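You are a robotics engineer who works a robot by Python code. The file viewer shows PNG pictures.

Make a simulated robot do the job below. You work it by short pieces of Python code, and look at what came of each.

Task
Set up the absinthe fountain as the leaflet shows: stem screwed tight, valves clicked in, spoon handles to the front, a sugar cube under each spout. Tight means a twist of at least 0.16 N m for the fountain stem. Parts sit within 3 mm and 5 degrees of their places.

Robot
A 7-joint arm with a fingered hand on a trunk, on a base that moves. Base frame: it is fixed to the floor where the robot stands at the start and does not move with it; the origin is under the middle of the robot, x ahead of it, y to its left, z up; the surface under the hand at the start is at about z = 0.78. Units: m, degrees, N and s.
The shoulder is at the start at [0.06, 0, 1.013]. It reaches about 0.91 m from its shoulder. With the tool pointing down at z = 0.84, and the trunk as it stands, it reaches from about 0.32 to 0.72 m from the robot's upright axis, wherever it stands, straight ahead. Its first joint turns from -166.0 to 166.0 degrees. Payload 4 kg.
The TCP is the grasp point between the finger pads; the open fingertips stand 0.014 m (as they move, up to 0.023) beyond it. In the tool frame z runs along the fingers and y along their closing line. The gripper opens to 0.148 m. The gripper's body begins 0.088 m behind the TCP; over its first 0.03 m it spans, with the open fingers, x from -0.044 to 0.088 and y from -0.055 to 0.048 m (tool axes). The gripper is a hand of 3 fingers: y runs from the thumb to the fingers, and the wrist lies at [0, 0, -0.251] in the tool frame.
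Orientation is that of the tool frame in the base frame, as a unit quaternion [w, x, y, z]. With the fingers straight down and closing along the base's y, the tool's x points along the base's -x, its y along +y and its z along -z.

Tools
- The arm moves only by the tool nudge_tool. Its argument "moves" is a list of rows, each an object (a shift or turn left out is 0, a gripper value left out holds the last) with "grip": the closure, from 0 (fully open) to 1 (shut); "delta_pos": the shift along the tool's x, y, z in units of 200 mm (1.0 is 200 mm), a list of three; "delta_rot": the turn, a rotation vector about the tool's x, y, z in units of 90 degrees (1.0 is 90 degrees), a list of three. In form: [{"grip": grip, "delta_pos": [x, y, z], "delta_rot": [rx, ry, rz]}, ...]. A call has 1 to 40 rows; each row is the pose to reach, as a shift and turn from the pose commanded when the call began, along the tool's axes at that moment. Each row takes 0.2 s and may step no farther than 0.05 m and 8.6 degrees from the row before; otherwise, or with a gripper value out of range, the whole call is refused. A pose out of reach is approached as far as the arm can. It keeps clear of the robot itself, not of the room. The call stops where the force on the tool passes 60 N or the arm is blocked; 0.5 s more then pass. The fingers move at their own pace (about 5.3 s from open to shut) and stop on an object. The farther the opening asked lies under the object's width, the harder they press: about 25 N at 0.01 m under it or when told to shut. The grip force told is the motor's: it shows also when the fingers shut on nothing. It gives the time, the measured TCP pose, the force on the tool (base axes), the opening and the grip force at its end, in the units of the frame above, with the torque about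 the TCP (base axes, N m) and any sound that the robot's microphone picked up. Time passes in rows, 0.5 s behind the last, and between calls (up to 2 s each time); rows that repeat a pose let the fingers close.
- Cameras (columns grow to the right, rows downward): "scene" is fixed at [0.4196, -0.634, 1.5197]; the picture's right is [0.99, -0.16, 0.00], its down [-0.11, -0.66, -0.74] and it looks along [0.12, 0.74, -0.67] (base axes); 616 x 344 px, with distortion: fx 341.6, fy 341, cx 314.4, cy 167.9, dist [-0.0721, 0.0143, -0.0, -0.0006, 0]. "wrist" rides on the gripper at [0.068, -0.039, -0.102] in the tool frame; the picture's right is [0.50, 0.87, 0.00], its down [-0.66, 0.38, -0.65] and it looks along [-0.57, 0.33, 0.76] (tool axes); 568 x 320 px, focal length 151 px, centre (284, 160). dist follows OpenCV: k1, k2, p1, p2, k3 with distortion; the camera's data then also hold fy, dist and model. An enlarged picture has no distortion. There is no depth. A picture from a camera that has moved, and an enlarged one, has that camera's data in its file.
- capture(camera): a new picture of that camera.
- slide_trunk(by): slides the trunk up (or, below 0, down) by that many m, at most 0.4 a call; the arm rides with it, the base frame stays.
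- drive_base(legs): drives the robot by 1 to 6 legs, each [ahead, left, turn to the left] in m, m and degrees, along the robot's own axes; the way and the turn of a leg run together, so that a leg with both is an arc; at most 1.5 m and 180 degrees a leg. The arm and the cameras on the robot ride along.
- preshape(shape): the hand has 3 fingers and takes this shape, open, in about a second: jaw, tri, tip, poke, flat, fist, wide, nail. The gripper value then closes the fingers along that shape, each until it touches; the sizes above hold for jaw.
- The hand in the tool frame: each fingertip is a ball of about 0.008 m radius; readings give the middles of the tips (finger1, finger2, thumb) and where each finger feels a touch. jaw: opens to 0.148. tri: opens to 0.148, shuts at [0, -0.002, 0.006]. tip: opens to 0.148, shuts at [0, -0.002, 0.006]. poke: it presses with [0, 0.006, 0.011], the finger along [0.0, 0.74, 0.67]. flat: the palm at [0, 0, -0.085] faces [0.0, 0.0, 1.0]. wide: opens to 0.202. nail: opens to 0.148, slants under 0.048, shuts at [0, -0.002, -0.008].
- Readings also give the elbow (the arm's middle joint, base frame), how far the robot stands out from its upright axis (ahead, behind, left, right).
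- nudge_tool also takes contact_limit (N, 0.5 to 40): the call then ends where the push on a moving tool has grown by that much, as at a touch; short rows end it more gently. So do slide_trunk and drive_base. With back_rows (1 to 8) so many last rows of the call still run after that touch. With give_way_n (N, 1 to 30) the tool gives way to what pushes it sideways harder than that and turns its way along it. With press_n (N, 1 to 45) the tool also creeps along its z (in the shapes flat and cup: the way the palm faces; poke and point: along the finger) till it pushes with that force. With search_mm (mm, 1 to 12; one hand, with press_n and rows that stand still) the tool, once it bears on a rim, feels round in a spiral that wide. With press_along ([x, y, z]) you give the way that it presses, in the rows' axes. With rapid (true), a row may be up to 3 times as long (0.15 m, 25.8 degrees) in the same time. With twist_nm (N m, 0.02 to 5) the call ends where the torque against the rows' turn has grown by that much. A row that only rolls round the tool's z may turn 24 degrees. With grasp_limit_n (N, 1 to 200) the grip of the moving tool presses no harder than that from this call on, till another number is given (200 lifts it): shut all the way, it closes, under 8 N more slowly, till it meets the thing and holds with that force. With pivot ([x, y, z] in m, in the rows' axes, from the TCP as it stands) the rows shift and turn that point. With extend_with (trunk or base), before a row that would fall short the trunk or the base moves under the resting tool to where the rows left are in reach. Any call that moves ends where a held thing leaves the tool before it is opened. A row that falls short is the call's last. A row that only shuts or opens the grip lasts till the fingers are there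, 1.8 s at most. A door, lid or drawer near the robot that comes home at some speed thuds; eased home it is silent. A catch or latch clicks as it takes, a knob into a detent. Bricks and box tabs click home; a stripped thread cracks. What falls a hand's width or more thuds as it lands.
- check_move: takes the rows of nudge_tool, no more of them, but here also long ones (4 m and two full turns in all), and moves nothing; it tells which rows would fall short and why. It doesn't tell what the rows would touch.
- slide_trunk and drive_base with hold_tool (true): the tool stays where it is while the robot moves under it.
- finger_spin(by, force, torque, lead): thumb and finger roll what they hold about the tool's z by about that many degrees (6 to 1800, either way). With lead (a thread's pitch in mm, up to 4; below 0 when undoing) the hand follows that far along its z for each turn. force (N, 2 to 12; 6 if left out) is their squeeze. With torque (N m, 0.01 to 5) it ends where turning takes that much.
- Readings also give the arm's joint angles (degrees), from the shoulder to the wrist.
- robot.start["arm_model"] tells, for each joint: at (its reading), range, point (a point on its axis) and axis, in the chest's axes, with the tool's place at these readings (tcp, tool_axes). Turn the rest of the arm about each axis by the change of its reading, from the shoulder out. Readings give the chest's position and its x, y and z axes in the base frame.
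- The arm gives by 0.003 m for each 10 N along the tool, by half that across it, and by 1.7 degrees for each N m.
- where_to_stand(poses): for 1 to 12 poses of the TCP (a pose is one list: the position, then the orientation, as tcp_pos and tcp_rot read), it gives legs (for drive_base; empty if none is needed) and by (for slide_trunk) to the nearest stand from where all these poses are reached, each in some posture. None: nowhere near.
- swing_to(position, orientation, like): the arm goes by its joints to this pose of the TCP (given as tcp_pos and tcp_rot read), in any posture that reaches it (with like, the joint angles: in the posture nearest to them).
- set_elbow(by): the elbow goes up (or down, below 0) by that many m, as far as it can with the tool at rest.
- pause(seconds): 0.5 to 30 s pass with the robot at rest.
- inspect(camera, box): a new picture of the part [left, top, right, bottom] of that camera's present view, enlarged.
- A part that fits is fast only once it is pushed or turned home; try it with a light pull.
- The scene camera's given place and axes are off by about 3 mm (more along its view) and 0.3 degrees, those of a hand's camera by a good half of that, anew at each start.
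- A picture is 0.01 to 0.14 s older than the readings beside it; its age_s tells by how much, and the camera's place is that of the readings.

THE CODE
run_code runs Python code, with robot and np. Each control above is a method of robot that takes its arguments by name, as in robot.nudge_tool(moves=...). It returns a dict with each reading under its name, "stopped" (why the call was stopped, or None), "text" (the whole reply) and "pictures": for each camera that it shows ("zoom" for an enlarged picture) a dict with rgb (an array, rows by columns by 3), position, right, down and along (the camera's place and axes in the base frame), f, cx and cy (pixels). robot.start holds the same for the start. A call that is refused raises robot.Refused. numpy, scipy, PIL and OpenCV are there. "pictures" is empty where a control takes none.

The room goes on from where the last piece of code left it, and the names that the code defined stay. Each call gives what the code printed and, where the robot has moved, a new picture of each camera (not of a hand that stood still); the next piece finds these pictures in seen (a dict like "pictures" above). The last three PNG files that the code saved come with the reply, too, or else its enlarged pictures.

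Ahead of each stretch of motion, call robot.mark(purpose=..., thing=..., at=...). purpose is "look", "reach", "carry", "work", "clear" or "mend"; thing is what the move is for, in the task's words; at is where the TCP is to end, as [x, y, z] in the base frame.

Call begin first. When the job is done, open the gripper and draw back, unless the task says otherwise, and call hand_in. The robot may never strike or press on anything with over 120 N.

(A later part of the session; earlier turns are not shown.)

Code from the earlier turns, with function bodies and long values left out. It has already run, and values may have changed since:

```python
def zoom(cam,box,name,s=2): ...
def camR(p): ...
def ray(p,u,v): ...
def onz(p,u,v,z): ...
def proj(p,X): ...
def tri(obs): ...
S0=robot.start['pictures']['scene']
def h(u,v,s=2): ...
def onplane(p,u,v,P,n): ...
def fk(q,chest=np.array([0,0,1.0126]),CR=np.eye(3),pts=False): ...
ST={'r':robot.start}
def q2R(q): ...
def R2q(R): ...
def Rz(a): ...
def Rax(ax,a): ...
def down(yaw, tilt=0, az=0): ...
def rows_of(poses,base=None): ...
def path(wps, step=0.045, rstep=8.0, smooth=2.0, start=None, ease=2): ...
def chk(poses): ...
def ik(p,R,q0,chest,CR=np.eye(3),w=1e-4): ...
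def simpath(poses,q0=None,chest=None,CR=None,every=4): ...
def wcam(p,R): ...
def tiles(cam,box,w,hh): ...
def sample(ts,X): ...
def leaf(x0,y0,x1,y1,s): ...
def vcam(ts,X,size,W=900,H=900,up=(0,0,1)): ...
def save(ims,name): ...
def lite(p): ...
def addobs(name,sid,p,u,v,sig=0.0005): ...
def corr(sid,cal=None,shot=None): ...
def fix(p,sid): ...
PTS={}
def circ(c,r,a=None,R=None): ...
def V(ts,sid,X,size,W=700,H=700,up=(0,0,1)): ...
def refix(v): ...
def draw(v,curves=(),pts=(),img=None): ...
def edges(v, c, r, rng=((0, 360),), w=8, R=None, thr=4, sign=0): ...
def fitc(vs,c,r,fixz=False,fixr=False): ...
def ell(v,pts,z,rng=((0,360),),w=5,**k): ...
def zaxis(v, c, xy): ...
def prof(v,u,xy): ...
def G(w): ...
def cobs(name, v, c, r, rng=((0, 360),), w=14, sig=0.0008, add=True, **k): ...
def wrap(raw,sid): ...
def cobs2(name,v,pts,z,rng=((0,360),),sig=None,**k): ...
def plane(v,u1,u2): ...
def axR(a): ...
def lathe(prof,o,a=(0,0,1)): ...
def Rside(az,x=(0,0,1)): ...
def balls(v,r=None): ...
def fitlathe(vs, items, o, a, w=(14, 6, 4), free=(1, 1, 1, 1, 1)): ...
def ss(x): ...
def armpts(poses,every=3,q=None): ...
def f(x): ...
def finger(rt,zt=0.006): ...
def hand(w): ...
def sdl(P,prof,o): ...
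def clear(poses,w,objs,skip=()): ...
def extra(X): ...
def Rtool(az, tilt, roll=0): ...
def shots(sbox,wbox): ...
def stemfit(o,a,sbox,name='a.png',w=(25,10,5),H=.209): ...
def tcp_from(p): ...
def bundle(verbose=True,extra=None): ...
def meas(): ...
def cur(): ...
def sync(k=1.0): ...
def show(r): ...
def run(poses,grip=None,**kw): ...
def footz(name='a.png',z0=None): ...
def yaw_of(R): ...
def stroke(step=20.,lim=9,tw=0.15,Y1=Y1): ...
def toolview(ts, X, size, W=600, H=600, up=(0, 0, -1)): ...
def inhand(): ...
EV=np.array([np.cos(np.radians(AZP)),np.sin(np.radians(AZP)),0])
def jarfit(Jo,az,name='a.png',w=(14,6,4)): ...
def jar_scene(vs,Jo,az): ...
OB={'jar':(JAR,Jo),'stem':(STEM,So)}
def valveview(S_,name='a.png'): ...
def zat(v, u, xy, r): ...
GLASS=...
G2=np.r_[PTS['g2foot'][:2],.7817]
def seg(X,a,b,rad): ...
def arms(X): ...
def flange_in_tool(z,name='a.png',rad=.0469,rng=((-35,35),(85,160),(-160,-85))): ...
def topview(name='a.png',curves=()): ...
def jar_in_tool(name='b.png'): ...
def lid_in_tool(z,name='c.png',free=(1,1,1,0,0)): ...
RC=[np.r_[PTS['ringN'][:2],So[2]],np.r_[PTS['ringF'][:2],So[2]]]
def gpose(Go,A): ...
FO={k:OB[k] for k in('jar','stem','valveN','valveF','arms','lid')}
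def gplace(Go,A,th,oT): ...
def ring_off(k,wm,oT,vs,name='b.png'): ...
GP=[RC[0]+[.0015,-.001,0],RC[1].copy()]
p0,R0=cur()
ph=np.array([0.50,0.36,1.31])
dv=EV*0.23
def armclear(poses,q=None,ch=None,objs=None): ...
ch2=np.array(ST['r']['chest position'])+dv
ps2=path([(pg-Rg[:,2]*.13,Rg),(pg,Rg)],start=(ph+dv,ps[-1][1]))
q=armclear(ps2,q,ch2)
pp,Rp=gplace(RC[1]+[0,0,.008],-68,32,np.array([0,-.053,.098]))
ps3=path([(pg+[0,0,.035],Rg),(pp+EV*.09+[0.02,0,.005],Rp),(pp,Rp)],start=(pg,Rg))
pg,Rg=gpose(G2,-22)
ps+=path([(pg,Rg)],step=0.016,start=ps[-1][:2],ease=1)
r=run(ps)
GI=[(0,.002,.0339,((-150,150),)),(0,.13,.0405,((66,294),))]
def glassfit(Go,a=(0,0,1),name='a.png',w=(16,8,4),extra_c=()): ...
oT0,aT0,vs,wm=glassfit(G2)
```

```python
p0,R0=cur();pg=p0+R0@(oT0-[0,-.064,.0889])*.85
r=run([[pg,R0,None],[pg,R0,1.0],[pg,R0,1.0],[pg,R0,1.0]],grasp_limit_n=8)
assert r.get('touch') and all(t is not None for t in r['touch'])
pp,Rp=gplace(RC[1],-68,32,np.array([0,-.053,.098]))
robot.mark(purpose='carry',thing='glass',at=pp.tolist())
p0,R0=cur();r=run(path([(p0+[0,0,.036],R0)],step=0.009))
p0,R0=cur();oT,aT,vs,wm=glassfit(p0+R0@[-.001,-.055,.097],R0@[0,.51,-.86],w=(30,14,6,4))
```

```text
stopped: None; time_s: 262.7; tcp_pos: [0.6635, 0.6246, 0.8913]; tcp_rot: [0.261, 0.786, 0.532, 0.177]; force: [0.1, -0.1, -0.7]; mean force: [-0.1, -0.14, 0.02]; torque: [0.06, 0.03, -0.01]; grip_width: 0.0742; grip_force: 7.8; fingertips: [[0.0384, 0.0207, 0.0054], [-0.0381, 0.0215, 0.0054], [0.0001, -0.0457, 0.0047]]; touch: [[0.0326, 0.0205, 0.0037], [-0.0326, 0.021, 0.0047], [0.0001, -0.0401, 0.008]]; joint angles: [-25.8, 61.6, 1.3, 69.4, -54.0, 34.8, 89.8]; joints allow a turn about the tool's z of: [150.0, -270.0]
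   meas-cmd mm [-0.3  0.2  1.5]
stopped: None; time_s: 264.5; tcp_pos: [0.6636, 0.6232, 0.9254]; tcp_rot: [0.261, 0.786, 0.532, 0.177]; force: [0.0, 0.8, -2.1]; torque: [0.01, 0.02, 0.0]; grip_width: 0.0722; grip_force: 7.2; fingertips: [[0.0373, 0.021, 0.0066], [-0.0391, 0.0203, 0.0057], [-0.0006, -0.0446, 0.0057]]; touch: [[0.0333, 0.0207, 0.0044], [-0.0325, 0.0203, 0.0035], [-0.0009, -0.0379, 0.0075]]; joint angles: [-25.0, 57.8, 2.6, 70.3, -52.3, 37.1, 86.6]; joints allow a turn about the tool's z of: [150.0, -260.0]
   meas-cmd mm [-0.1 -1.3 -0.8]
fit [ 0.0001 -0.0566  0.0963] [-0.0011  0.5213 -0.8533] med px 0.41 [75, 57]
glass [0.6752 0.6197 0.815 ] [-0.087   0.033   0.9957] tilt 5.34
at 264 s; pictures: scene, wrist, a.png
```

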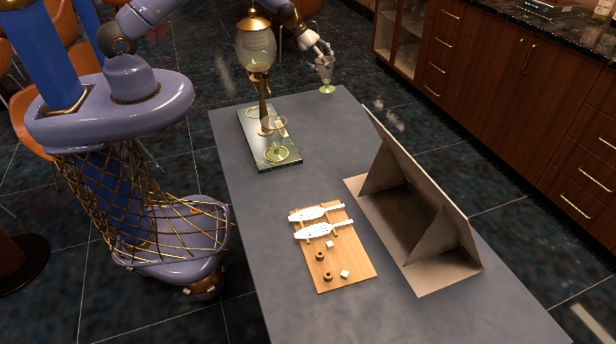

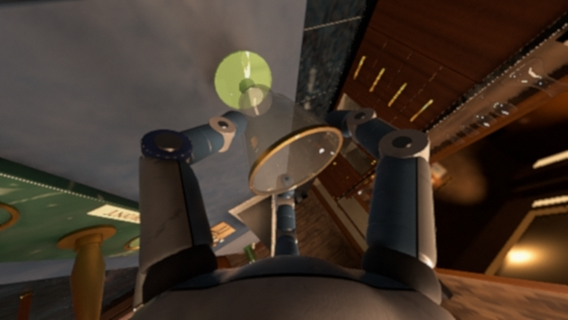

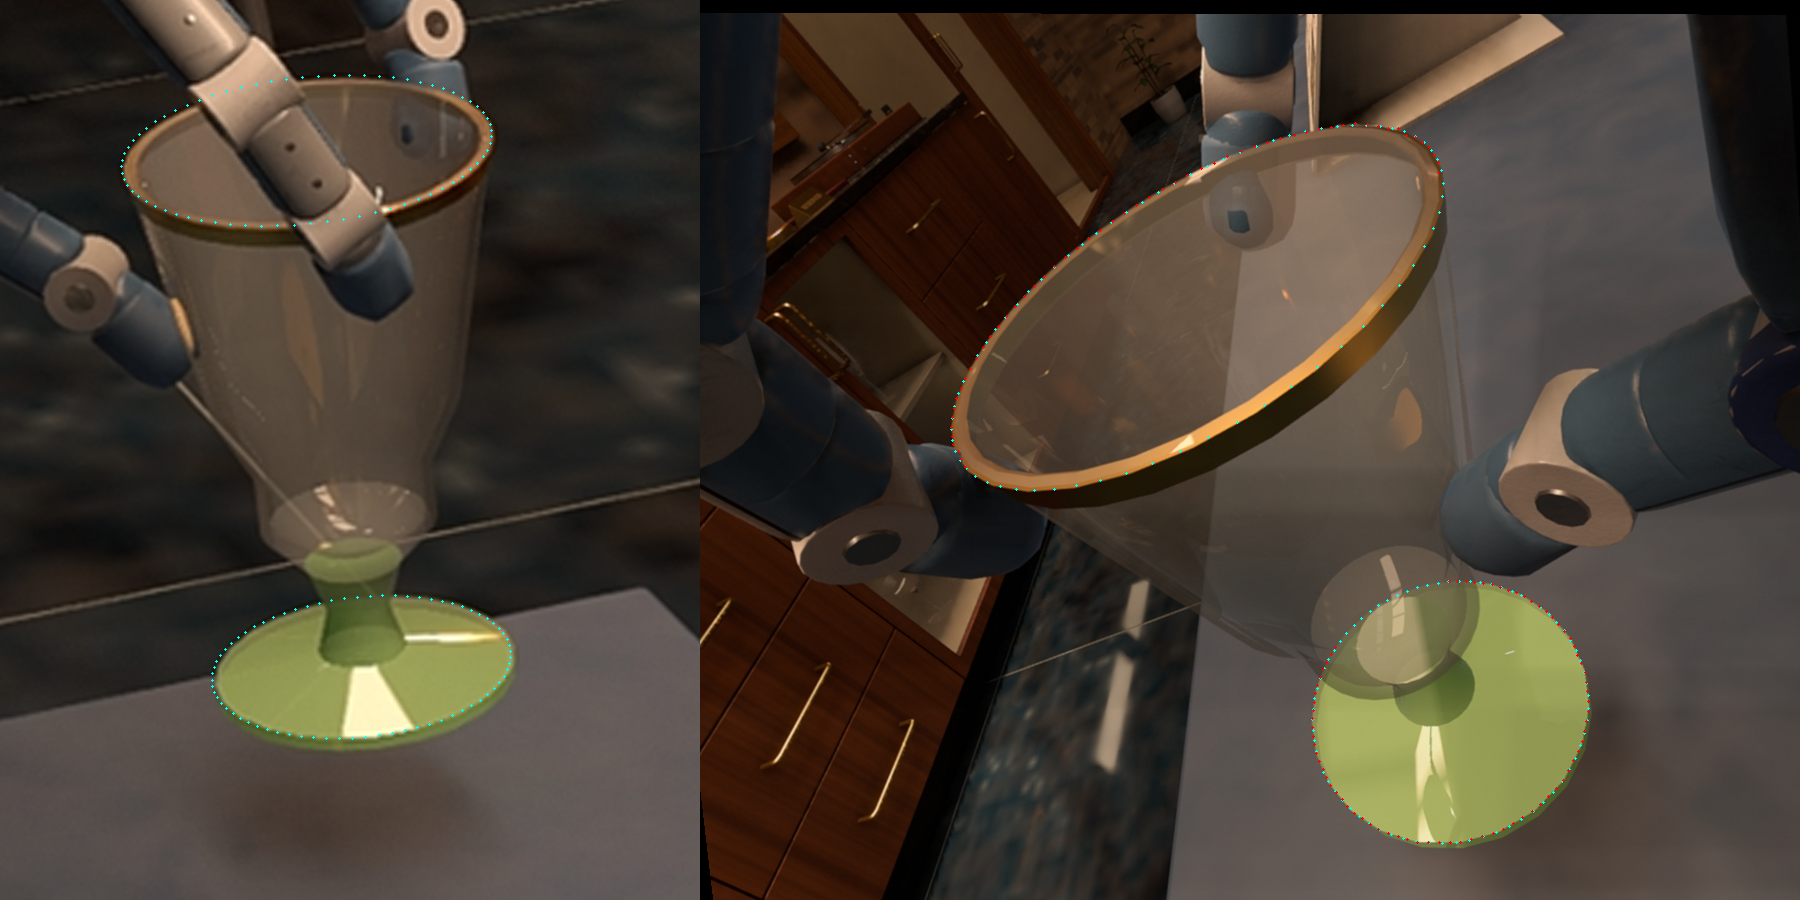

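```python
import inspect as _i
print(cur(), ST['r']['joint angles'], oT, aT, list(OB), RC)
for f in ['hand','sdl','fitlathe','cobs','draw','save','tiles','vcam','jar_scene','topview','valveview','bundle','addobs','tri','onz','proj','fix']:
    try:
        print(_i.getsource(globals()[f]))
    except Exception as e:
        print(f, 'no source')
print(GLASS, GI)
```

```text
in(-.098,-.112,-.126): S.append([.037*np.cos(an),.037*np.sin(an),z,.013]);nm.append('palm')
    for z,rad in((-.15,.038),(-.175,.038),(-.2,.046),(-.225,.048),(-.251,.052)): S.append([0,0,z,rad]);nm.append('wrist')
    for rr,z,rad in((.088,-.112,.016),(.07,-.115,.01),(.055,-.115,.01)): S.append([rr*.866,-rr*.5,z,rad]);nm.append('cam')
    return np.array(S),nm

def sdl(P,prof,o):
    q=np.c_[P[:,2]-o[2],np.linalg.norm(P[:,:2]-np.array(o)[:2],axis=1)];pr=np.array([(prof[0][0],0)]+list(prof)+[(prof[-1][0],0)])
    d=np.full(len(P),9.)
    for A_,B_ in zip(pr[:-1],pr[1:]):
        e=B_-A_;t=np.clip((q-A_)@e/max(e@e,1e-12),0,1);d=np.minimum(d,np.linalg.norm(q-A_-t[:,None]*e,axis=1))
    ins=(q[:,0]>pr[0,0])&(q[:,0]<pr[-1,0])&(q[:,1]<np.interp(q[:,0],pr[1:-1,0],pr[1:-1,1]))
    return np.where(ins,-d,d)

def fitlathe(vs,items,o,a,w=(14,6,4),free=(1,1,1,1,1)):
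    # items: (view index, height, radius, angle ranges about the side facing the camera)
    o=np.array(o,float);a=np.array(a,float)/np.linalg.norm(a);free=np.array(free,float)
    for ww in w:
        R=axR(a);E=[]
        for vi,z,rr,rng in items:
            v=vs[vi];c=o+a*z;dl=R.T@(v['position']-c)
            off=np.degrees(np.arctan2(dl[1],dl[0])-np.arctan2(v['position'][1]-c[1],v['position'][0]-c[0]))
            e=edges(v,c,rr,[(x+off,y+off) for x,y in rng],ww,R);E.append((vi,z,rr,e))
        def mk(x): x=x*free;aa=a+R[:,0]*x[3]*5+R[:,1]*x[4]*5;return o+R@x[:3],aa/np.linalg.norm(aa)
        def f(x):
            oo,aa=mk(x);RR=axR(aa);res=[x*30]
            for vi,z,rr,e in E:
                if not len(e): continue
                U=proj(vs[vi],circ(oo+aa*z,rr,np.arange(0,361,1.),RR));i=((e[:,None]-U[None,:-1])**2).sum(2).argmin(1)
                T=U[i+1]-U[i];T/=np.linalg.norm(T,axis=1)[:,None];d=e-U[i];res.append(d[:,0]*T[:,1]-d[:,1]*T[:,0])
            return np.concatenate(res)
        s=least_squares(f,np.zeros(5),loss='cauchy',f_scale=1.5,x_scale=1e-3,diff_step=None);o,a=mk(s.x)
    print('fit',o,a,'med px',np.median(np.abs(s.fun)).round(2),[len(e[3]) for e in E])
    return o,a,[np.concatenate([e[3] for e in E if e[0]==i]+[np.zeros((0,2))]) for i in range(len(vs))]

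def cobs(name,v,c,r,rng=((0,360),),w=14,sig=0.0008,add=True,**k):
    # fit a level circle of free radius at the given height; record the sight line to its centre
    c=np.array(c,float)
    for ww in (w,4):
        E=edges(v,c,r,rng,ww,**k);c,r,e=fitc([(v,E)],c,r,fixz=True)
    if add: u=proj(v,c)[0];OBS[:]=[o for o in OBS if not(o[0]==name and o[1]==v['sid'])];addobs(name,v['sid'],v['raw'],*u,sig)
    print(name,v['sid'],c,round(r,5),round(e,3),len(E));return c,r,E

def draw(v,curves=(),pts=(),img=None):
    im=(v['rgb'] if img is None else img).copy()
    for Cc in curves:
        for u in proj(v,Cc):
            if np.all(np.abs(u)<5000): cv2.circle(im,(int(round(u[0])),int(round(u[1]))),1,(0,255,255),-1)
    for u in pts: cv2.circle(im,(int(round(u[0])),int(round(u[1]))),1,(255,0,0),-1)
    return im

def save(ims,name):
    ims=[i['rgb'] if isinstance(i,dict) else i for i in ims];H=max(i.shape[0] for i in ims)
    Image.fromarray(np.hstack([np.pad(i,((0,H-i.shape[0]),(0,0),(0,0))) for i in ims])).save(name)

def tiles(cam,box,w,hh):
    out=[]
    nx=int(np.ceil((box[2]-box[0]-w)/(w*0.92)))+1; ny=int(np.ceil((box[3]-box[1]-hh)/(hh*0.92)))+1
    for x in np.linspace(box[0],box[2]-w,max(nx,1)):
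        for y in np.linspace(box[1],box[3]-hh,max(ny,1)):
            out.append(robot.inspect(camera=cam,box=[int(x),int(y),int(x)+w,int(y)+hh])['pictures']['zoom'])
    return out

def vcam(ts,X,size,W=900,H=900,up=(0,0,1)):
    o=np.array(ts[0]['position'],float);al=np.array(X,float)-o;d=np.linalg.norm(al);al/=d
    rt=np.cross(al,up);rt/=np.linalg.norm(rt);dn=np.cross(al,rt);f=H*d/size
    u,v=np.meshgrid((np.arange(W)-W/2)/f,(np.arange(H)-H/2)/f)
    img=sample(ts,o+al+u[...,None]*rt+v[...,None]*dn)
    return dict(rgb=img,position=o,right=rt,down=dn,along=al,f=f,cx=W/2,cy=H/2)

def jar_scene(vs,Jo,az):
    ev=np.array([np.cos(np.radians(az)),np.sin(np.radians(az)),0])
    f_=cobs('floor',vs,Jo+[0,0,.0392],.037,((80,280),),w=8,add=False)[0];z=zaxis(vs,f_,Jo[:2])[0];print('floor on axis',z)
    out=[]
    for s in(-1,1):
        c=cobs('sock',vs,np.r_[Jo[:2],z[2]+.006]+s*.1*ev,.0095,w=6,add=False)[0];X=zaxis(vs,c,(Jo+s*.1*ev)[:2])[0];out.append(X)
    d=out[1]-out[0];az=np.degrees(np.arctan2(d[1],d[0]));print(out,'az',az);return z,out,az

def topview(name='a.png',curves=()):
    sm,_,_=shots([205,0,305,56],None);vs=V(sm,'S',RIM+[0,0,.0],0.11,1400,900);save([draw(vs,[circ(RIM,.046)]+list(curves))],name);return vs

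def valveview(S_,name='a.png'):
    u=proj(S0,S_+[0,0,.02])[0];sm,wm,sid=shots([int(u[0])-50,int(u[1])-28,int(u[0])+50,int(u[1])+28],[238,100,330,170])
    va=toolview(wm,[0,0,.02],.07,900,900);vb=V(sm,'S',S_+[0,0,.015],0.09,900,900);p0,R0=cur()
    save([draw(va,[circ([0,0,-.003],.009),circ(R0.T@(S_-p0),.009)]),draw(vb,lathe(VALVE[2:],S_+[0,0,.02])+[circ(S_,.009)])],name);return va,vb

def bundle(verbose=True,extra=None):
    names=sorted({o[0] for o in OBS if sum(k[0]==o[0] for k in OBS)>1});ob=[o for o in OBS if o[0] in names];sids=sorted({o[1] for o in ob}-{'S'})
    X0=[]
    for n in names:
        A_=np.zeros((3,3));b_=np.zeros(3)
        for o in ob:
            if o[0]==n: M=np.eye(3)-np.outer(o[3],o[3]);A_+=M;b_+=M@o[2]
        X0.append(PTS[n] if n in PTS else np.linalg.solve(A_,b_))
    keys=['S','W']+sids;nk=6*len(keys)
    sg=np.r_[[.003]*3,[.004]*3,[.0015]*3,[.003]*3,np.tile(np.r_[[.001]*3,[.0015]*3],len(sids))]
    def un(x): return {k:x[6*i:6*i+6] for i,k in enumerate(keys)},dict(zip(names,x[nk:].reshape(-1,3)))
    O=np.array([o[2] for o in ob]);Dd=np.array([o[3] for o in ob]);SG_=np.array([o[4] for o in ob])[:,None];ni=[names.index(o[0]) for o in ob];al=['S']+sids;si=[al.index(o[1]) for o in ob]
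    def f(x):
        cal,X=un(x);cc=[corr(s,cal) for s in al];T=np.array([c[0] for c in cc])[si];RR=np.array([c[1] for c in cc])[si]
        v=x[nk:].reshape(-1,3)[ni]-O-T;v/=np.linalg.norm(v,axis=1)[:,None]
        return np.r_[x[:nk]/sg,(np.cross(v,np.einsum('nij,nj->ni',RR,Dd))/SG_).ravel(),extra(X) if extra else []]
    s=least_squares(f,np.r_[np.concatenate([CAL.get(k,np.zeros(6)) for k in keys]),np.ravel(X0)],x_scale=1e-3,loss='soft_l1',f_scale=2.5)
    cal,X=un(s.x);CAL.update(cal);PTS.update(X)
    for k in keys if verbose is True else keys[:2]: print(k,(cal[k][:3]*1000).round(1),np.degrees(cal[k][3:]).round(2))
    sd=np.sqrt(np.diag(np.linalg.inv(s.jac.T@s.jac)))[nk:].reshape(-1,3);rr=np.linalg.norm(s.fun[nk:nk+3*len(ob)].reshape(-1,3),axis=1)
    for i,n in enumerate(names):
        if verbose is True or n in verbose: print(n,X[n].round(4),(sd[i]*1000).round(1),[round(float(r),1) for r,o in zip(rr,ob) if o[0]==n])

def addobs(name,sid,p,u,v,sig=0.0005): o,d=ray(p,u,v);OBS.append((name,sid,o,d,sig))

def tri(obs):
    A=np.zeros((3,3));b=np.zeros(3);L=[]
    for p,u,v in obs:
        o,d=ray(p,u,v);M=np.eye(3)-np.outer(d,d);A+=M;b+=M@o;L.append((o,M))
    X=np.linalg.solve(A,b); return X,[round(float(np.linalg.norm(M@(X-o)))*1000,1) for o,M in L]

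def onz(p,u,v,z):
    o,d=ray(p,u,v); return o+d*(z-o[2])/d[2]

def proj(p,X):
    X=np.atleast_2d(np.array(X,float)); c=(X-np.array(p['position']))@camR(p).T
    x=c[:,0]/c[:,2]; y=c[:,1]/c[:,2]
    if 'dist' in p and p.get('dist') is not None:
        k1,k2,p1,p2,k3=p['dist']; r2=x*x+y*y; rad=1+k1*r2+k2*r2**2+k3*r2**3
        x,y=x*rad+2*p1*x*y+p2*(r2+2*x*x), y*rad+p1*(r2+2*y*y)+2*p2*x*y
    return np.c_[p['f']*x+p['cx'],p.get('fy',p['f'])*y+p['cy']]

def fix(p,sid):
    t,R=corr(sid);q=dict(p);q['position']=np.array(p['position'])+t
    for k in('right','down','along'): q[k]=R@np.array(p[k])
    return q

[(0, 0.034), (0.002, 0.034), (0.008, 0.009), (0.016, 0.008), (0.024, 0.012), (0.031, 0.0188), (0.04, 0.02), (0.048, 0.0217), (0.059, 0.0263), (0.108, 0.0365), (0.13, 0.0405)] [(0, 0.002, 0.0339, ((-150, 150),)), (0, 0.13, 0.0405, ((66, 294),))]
at 264 s; pictures: none, as the robot has not moved
```

```python
print(cur(), ST['r']['joint angles'], oT, aT, list(OB), RC)
def gclear(poses,oT,aT,objs):
    for n,(pr,o) in objs.items():
        best=(9,)
        for i,P in enumerate(poses):
            X=np.vstack(lathe(GLASS,P[0]+P[1]@oT,P[1]@aT));d=(pr(X) if callable(pr) else sdl(X,pr,o)).min()
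            if d<best[0]: best=(round(float(d),4),i)
        if best[0]<.05: print('  glass',n,best)
pp,Rp=gplace(RC[1]+[0,0,.008],-68,32,oT)
ps=path([(pp+EV*.09+[.02,0,.005],Rp),(pp,Rp)],step=.025,rstep=5)
print(pp,len(ps));chk(ps)
OB.pop('g2',None)
gclear(ps,oT,aT,OB);clear(ps,.075,OB);armclear(ps)
print([ (P[0]+P[1]@oT).round(3).tolist() for P in ps])
```

```text
(array([0.6637, 0.6242, 0.926 ]), array([[ 0.3729,  0.7424,  0.5566],
       [ 0.9279, -0.2983, -0.2238],
       [-0.0001,  0.5999, -0.8001]])) [-25.0, 57.8, 2.6, 70.3, -52.3, 37.1, 86.6] [ 0.0001 -0.0566  0.0963] [-0.0011  0.5213 -0.8533] ['jar', 'stem', 'valveN', 'valveF', 'g1', 'g2', 'arms', 'lid'] [array([0.4323, 0.2442, 0.8017]), array([0.378 , 0.5087, 0.8017])]
[0.3767 0.5115 0.9214] 17
17 every row is in reach
fingertips at the last pose, as now bent (base frame): [[0.419, 0.507, 0.927], [0.348, 0.478, 0.927], [0.364, 0.544, 0.892]]
  clearance valveF (0.0467, 16, 'palm')
  clearance arms (0.007, 16, 'palm')
  arm clearance (0.114, 16, 'arms') end q [-41.  33.  -8. 121. -43.  41. 138.] 0.0
[[0.667, 0.619, 0.815], [0.65, 0.617, 0.815], [0.624, 0.615, 0.815], [0.598, 0.613, 0.815], [0.572, 0.611, 0.815], [0.546, 0.609, 0.815], [0.52, 0.607, 0.815], [0.495, 0.605, 0.815], [0.469, 0.603, 0.815], [0.443, 0.601, 0.815], [0.417, 0.599, 0.815], [0.392, 0.597, 0.815], [0.38, 0.583, 0.814], [0.379, 0.559, 0.813], [0.378, 0.534, 0.811], [0.378, 0.517, 0.81], [0.378, 0.509, 0.81]]
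at 264 s; pictures: scene, wrist
```

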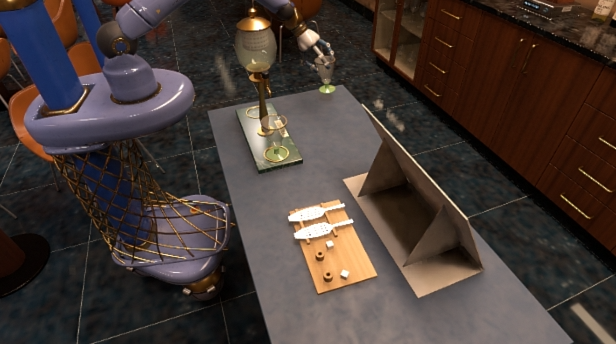

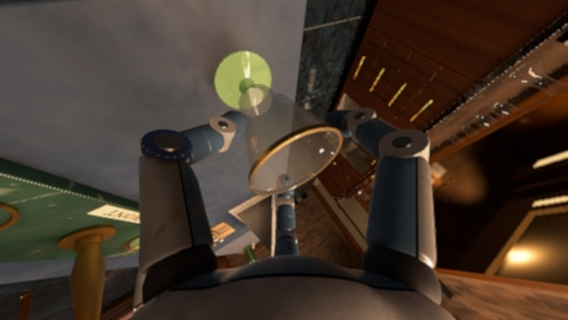

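```python
pp,Rp=gplace(RC[1]+[0,0,.008],-68,32.5,oT)
ps=path([(pp+EV*.08+[.04,0,.008],Rp),(pp,Rp)],step=.025,rstep=5,smooth=4)
gclear(ps,oT,aT,OB);clear(ps,.075,OB)
robot.mark(purpose='carry',thing='glass',at=(pp-[0,0,.008]).tolist())
r=run(ps)
p0,R0=cur()
oT,aT,vs,wm=glassfit(p0+R0@oT,R0@aT,extra_c=[circ(PTS['ringF'],.041)])
d,d2=ring_off(1,wm,oT,vs);print(oT,aT)
```

```text
clearance valveF (0.0483, 15, 'palm')
  clearance arms (0.0088, 15, 'palm')
stopped: None; time_s: 268.1; tcp_pos: [0.3765, 0.5131, 0.9209]; tcp_rot: [0.273, 0.943, 0.184, 0.056]; force: [-0.1, 0.2, -1.4]; torque: [-0.01, 0.01, -0.01]; grip_width: 0.0716; grip_force: 7.9; fingertips: [[0.0392, 0.0224, 0.0059], [-0.0377, 0.0233, 0.006], [0.0002, -0.042, 0.0053]]; touch: [[0.0326, 0.0214, 0.0039], [-0.0326, 0.0223, 0.004], [-0.0014, -0.0358, 0.007]]; joint angles: [-40.6, 33.7, -7.5, 121.3, -44.2, 41.4, 139.9]; joints allow a turn about the tool's z of: [130.0, -330.0]
   meas-cmd mm [ 0.1  0.6 -0.4]
fit [-0.0005 -0.0498  0.1011] [ 0.0106  0.4636 -0.886 ] med px 0.54 [75, 54]
glass [0.381  0.5014 0.8091] [-0.026   0.0784  0.9966] tilt 4.74
fit [ 0.0006 -0.0587  0.1003] [ 0.0051  0.5351 -0.8448] med px 0.47 [42]
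foot - ring (mm) [ 1.9 -7.8  7.1]
foot S [0.378  0.4996 0.8108] 0.0321 0.098 20
scene (mm) [ 0.  -9.2  9.1]
[-0.0005 -0.0498  0.1011] [ 0.0106  0.4636 -0.886 ]
at 268 s; pictures: scene, wrist, a.png, b.png
```

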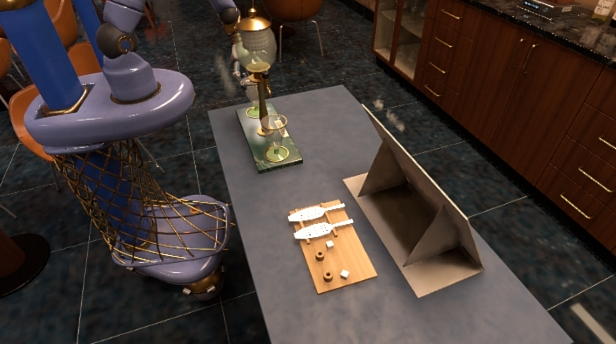

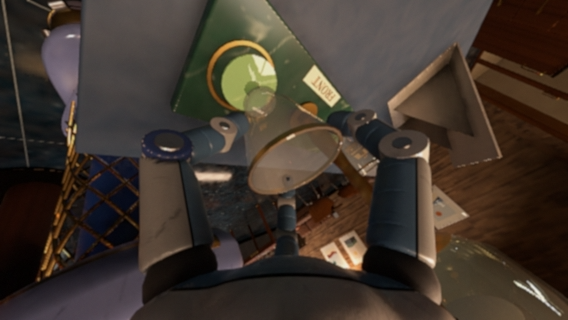

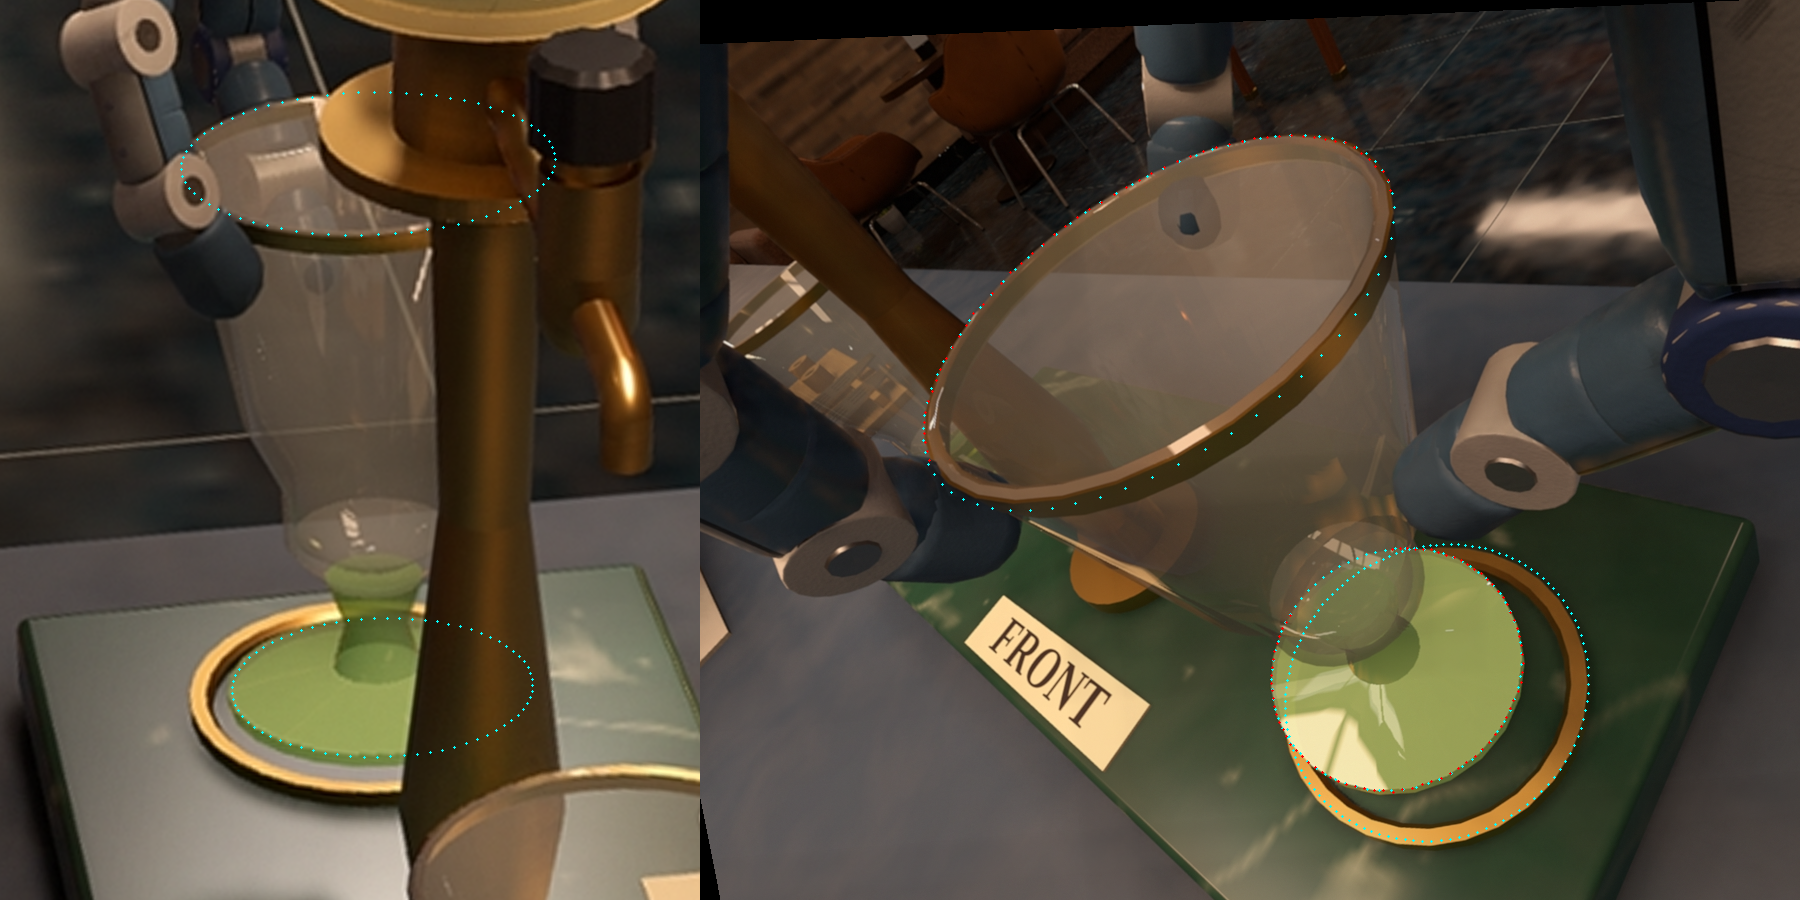

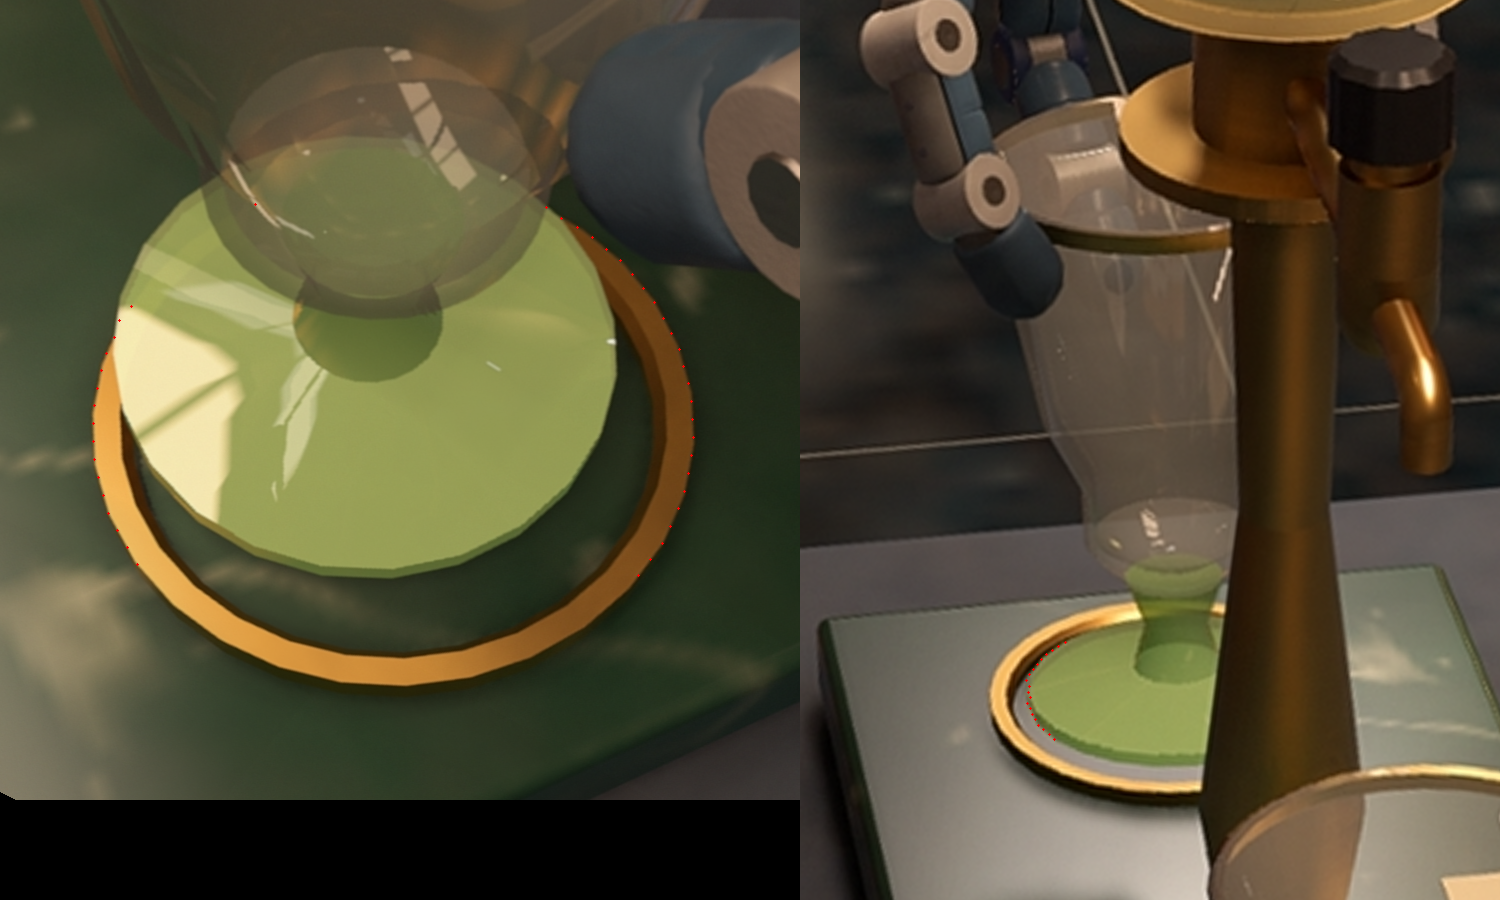

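```python
p0,R0=cur();foot=p0+R0@oT;print(foot-RC[1])
dd=np.array([.001,-.0082,.0075])
tg=foot-dd
for th in (28,29,30,31,32):
    for h in(.005,0):
        pp,Rp=gplace(tg+[0,0,h],-68,th,oT);print(th,h,pp,np.degrees(np.arccos((Rp@aT)[2])).round(1),Rp@aT);clear([[pp,Rp]],.072,{'arms':OB['arms']})
print(OB['arms'])
```

```text
[ 0.0027 -0.0077  0.0075]
28 0.005 [0.3788 0.5128 0.9193] 0.7 [0.0074 0.0101 0.9999]
  clearance arms (-0.0002, 0, 'palm')
28 0 [0.3788 0.5128 0.9143] 0.7 [0.0074 0.0101 0.9999]
  clearance arms (-0.0002, 0, 'palm')
29 0.005 [0.3781 0.5146 0.9193] 1.5 [0.0009 0.0263 0.9997]
  clearance arms (0.0035, 0, 'palm')
29 0 [0.3781 0.5146 0.9143] 1.5 [0.0009 0.0263 0.9997]
  clearance arms (0.0035, 0, 'palm')
30 0.005 [0.3773 0.5164 0.9191] 2.5 [-0.0057  0.0425  0.9991]
  clearance arms (0.0072, 0, 'palm')
30 0 [0.3773 0.5164 0.9141] 2.5 [-0.0057  0.0425  0.9991]
  clearance arms (0.0072, 0, 'palm')
31 0.005 [0.3766 0.5182 0.919 ] 3.4 [-0.0122  0.0586  0.9982]
  clearance arms (0.0109, 0, 'palm')
31 0 [0.3766 0.5182 0.914 ] 3.4 [-0.0122  0.0586  0.9982]
  clearance arms (0.0109, 0, 'palm')
32 0.005 [0.3759 0.52   0.9188] 4.4 [-0.0187  0.0748  0.997 ]
  clearance arms (0.0146, 0, 'palm')
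32 0 [0.3759 0.52   0.9138] 4.4 [-0.0187  0.0748  0.997 ]
  clearance arms (0.0146, 0, 'palm')
(<function arms at 0x7f1caeb8fd80>, None)
at 268 s; pictures: none, as the robot has not moved
```

```python
pp,Rp=gplace(tg+[0,0,.0055],-68,29.5,oT)
r=run(path([(pp,Rp)],step=.004,rstep=1,ease=1),contact_limit=3)
p0,R0=cur()
oT,aT,vs,wm=glassfit(p0+R0@oT,R0@aT,extra_c=[circ(PTS['ringF'],.041)])
d,d2=ring_off(1,wm,oT,vs);print(oT,aT)
```

```text
stopped: None; time_s: 269.3; tcp_pos: [0.3776, 0.5159, 0.919]; tcp_rot: [0.252, 0.948, 0.185, 0.051]; force: [-0.4, -0.1, -2.2]; torque: [0.04, -0.02, 0.0]; grip_width: 0.0715; grip_force: 7.7; fingertips: [[0.0392, 0.0224, 0.0059], [-0.0377, 0.0233, 0.006], [0.0002, -0.042, 0.0053]]; touch: [[0.033, 0.0224, 0.0037], [-0.0339, 0.0221, 0.0035], [-0.001, -0.0363, 0.006]]; joint angles: [-38.3, 33.1, -6.5, 121.1, -42.5, 39.9, 137.1]; joints allow a turn about the tool's z of: [130.0, -330.0]
   meas-cmd mm [-0.1  0.4 -0.7]
fit [-0.0005 -0.0493  0.1015] [ 0.0076  0.461  -0.8874] med px 0.52 [74, 57]
glass [0.3805 0.5084 0.8069] [-0.0117  0.0397  0.9991] tilt 2.37
fit [-0.0012 -0.053   0.102 ] [ 0.0035  0.4971 -0.8677] med px 0.27 [63]
foot - ring (mm) [ 1.7 -2.5  5.2]
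foot S [0.3858 0.5063 0.8089] 0.03986 0.17 25
scene (mm) [ 7.9 -2.4  7.2]
[-0.0005 -0.0493  0.1015] [ 0.0076  0.461  -0.8874]
at 269 s; pictures: scene, wrist, a.png, b.png
```

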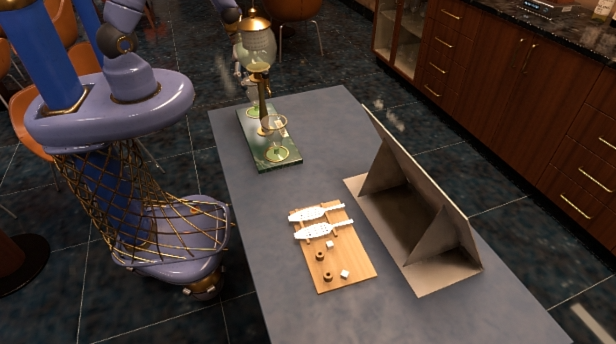

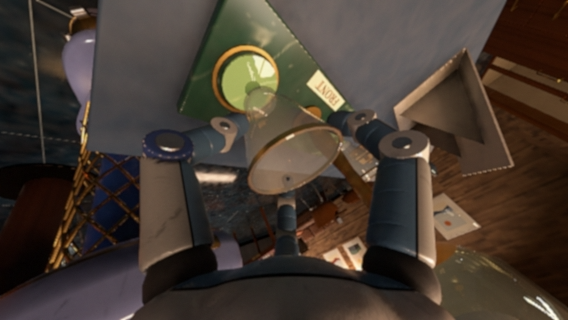

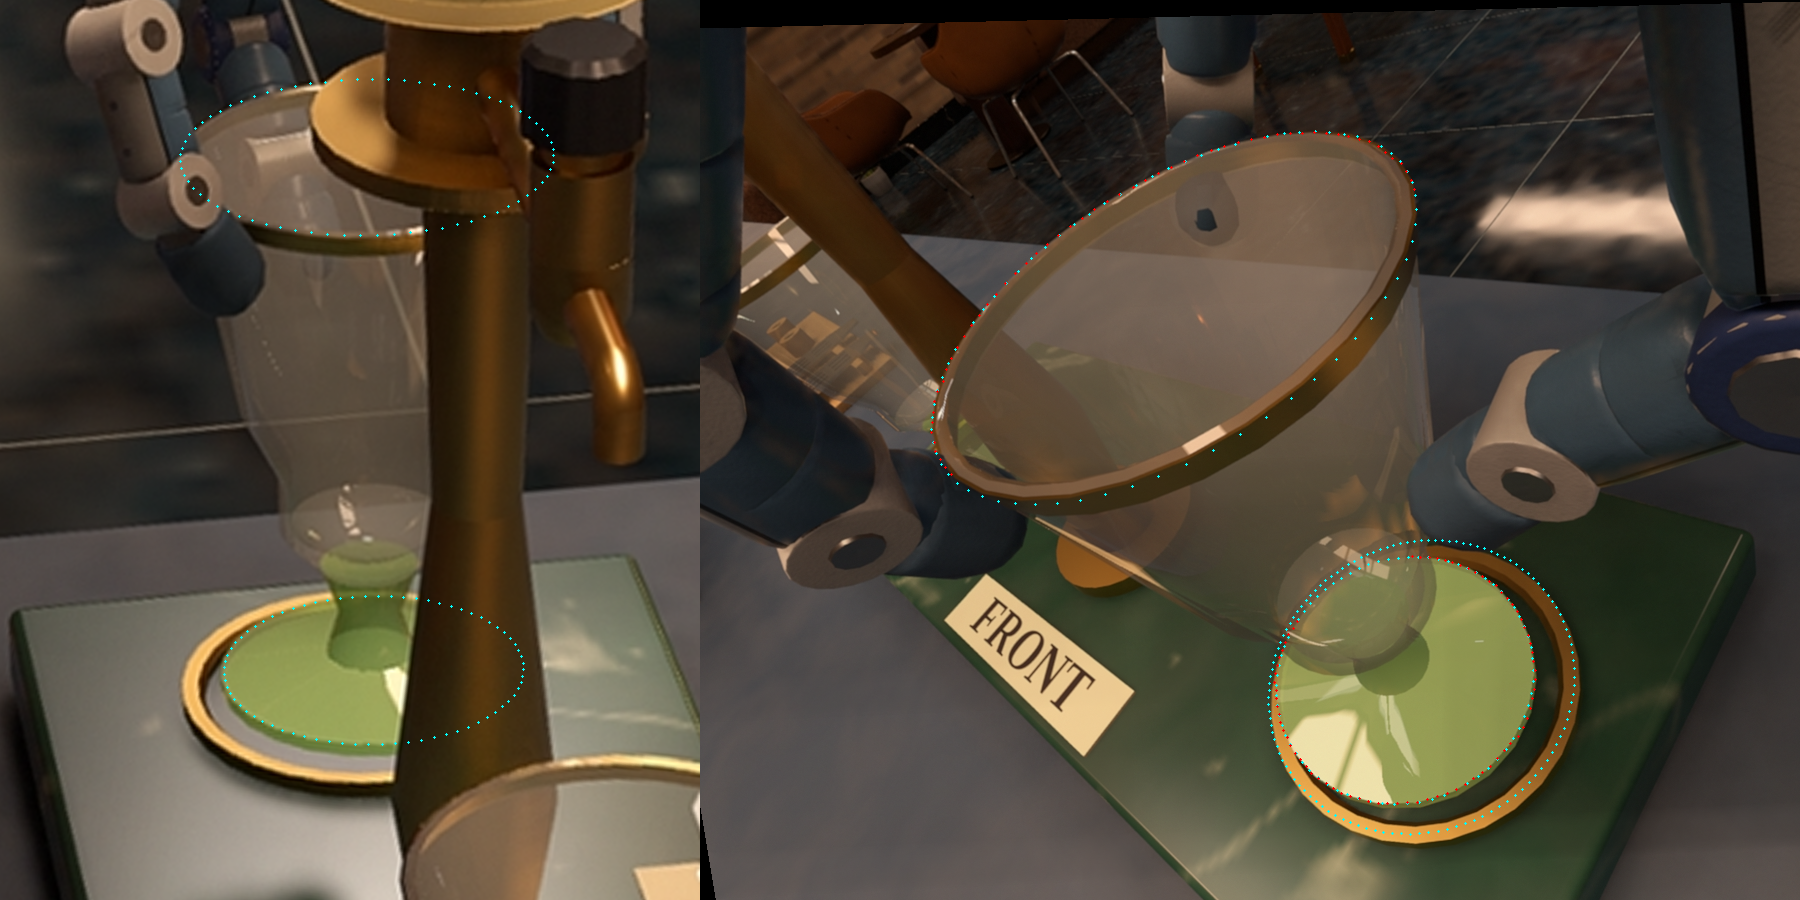

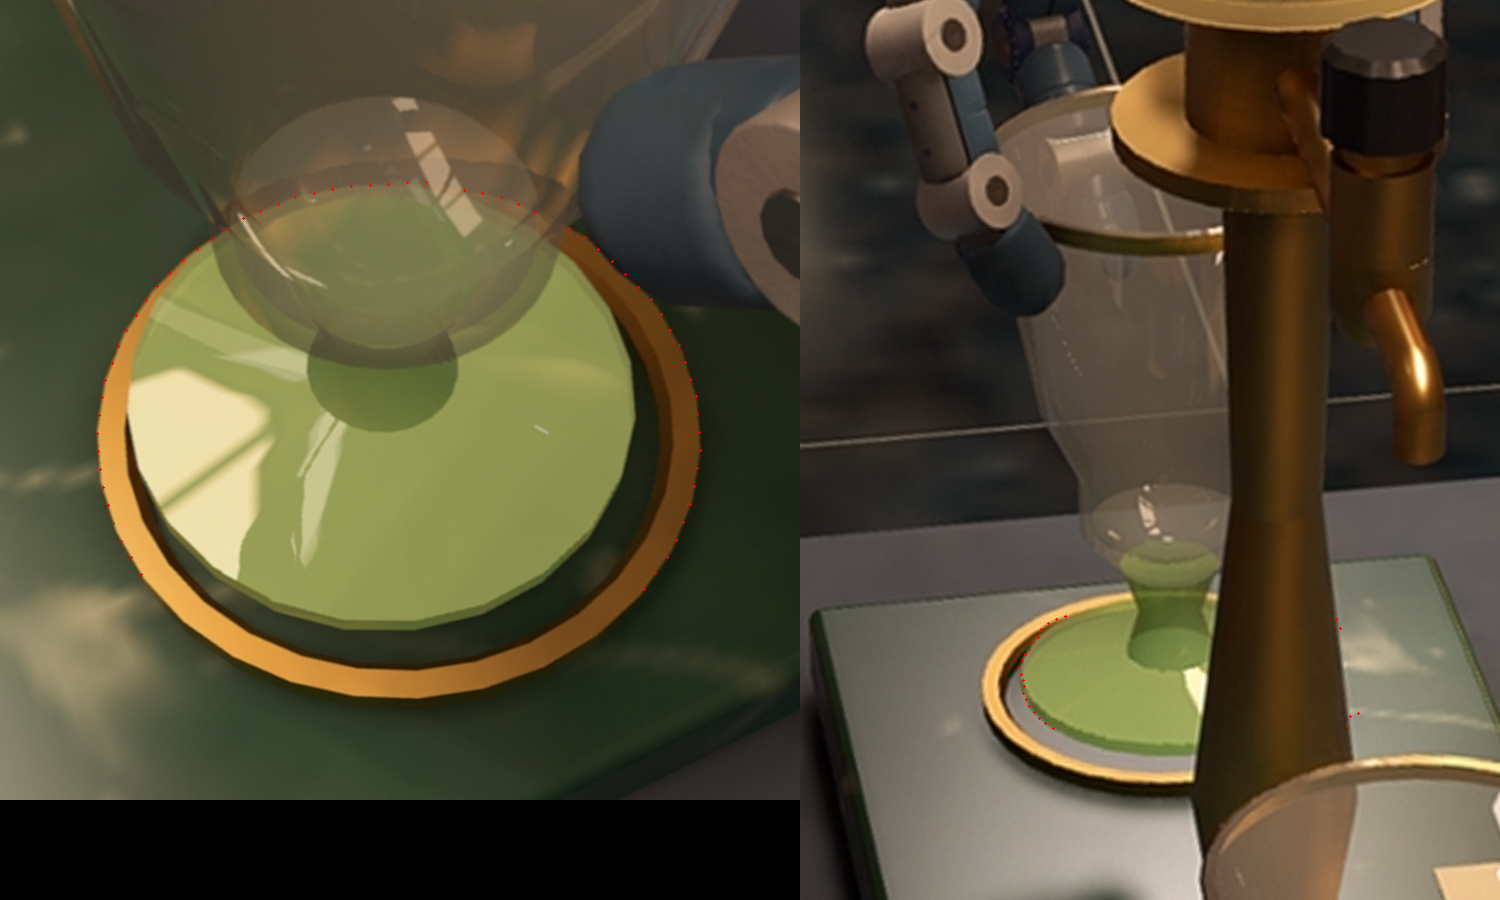

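```python
p0,R0=cur();c=np.array([-.0018,.0015,0])
ps=[[p0+c*.5+[0,0,-.0003],R0],[p0+c+[0,0,-.001],R0]]+[[p0+c+[0,0,-.001*k],R0] for k in range(2,8)]
r=run(ps,contact_limit=2)
p0,R0=cur()
oT,aT,vs,wm=glassfit(p0+R0@oT,R0@aT,extra_c=[circ(PTS['ringF'],.041)])
d,d2=ring_off(1,wm,oT,vs);print(oT,aT)
```

```text
stopped: stopped in row 8: the force on the tool changed by as much as was asked; the commanded pose now lies on the row's line, as far along as the tool got; time_s: 271.6; tcp_pos: [0.3755, 0.5163, 0.9138]; tcp_rot: [0.252, 0.948, 0.185, 0.051]; force: [0.6, -0.2, -1.5]; torque: [0.01, 0.03, -0.02]; grip_width: 0.0714; grip_force: 8.0; fingertips: [[0.0381, 0.0235, 0.0061], [-0.0377, 0.0233, 0.006], [0.0002, -0.042, 0.0053]]; touch: [[0.033, 0.0223, 0.0043], [-0.0327, 0.0216, 0.0046], [-0.0017, -0.0361, 0.0063]]; joint angles: [-38.8, 33.9, -6.7, 121.2, -42.8, 39.3, 137.9]; joints allow a turn about the tool's z of: [130.0, -330.0]
   meas-cmd mm [-0.4 -0.8  1.3]
fit [-0.0008 -0.0495  0.101 ] [ 0.0097  0.4674 -0.884 ] med px 0.53 [75, 57]
glass [0.3779 0.5094 0.8016] [-0.007   0.0338  0.9994] tilt 1.98
fit [-0.0003 -0.0482  0.0981] [ 0.0035  0.4971 -0.8677] med px 0.27 [49]
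foot - ring (mm) [-0.4 -0.5 -0.1]
foot S [0.3769 0.5086 0.8036] 0.03366 0.083 20
scene (mm) [-1.  -0.2  1.9]
[-0.0008 -0.0495  0.101 ] [ 0.0097  0.4674 -0.884 ]
at 272 s; pictures: scene, wrist, a.png, b.png
```

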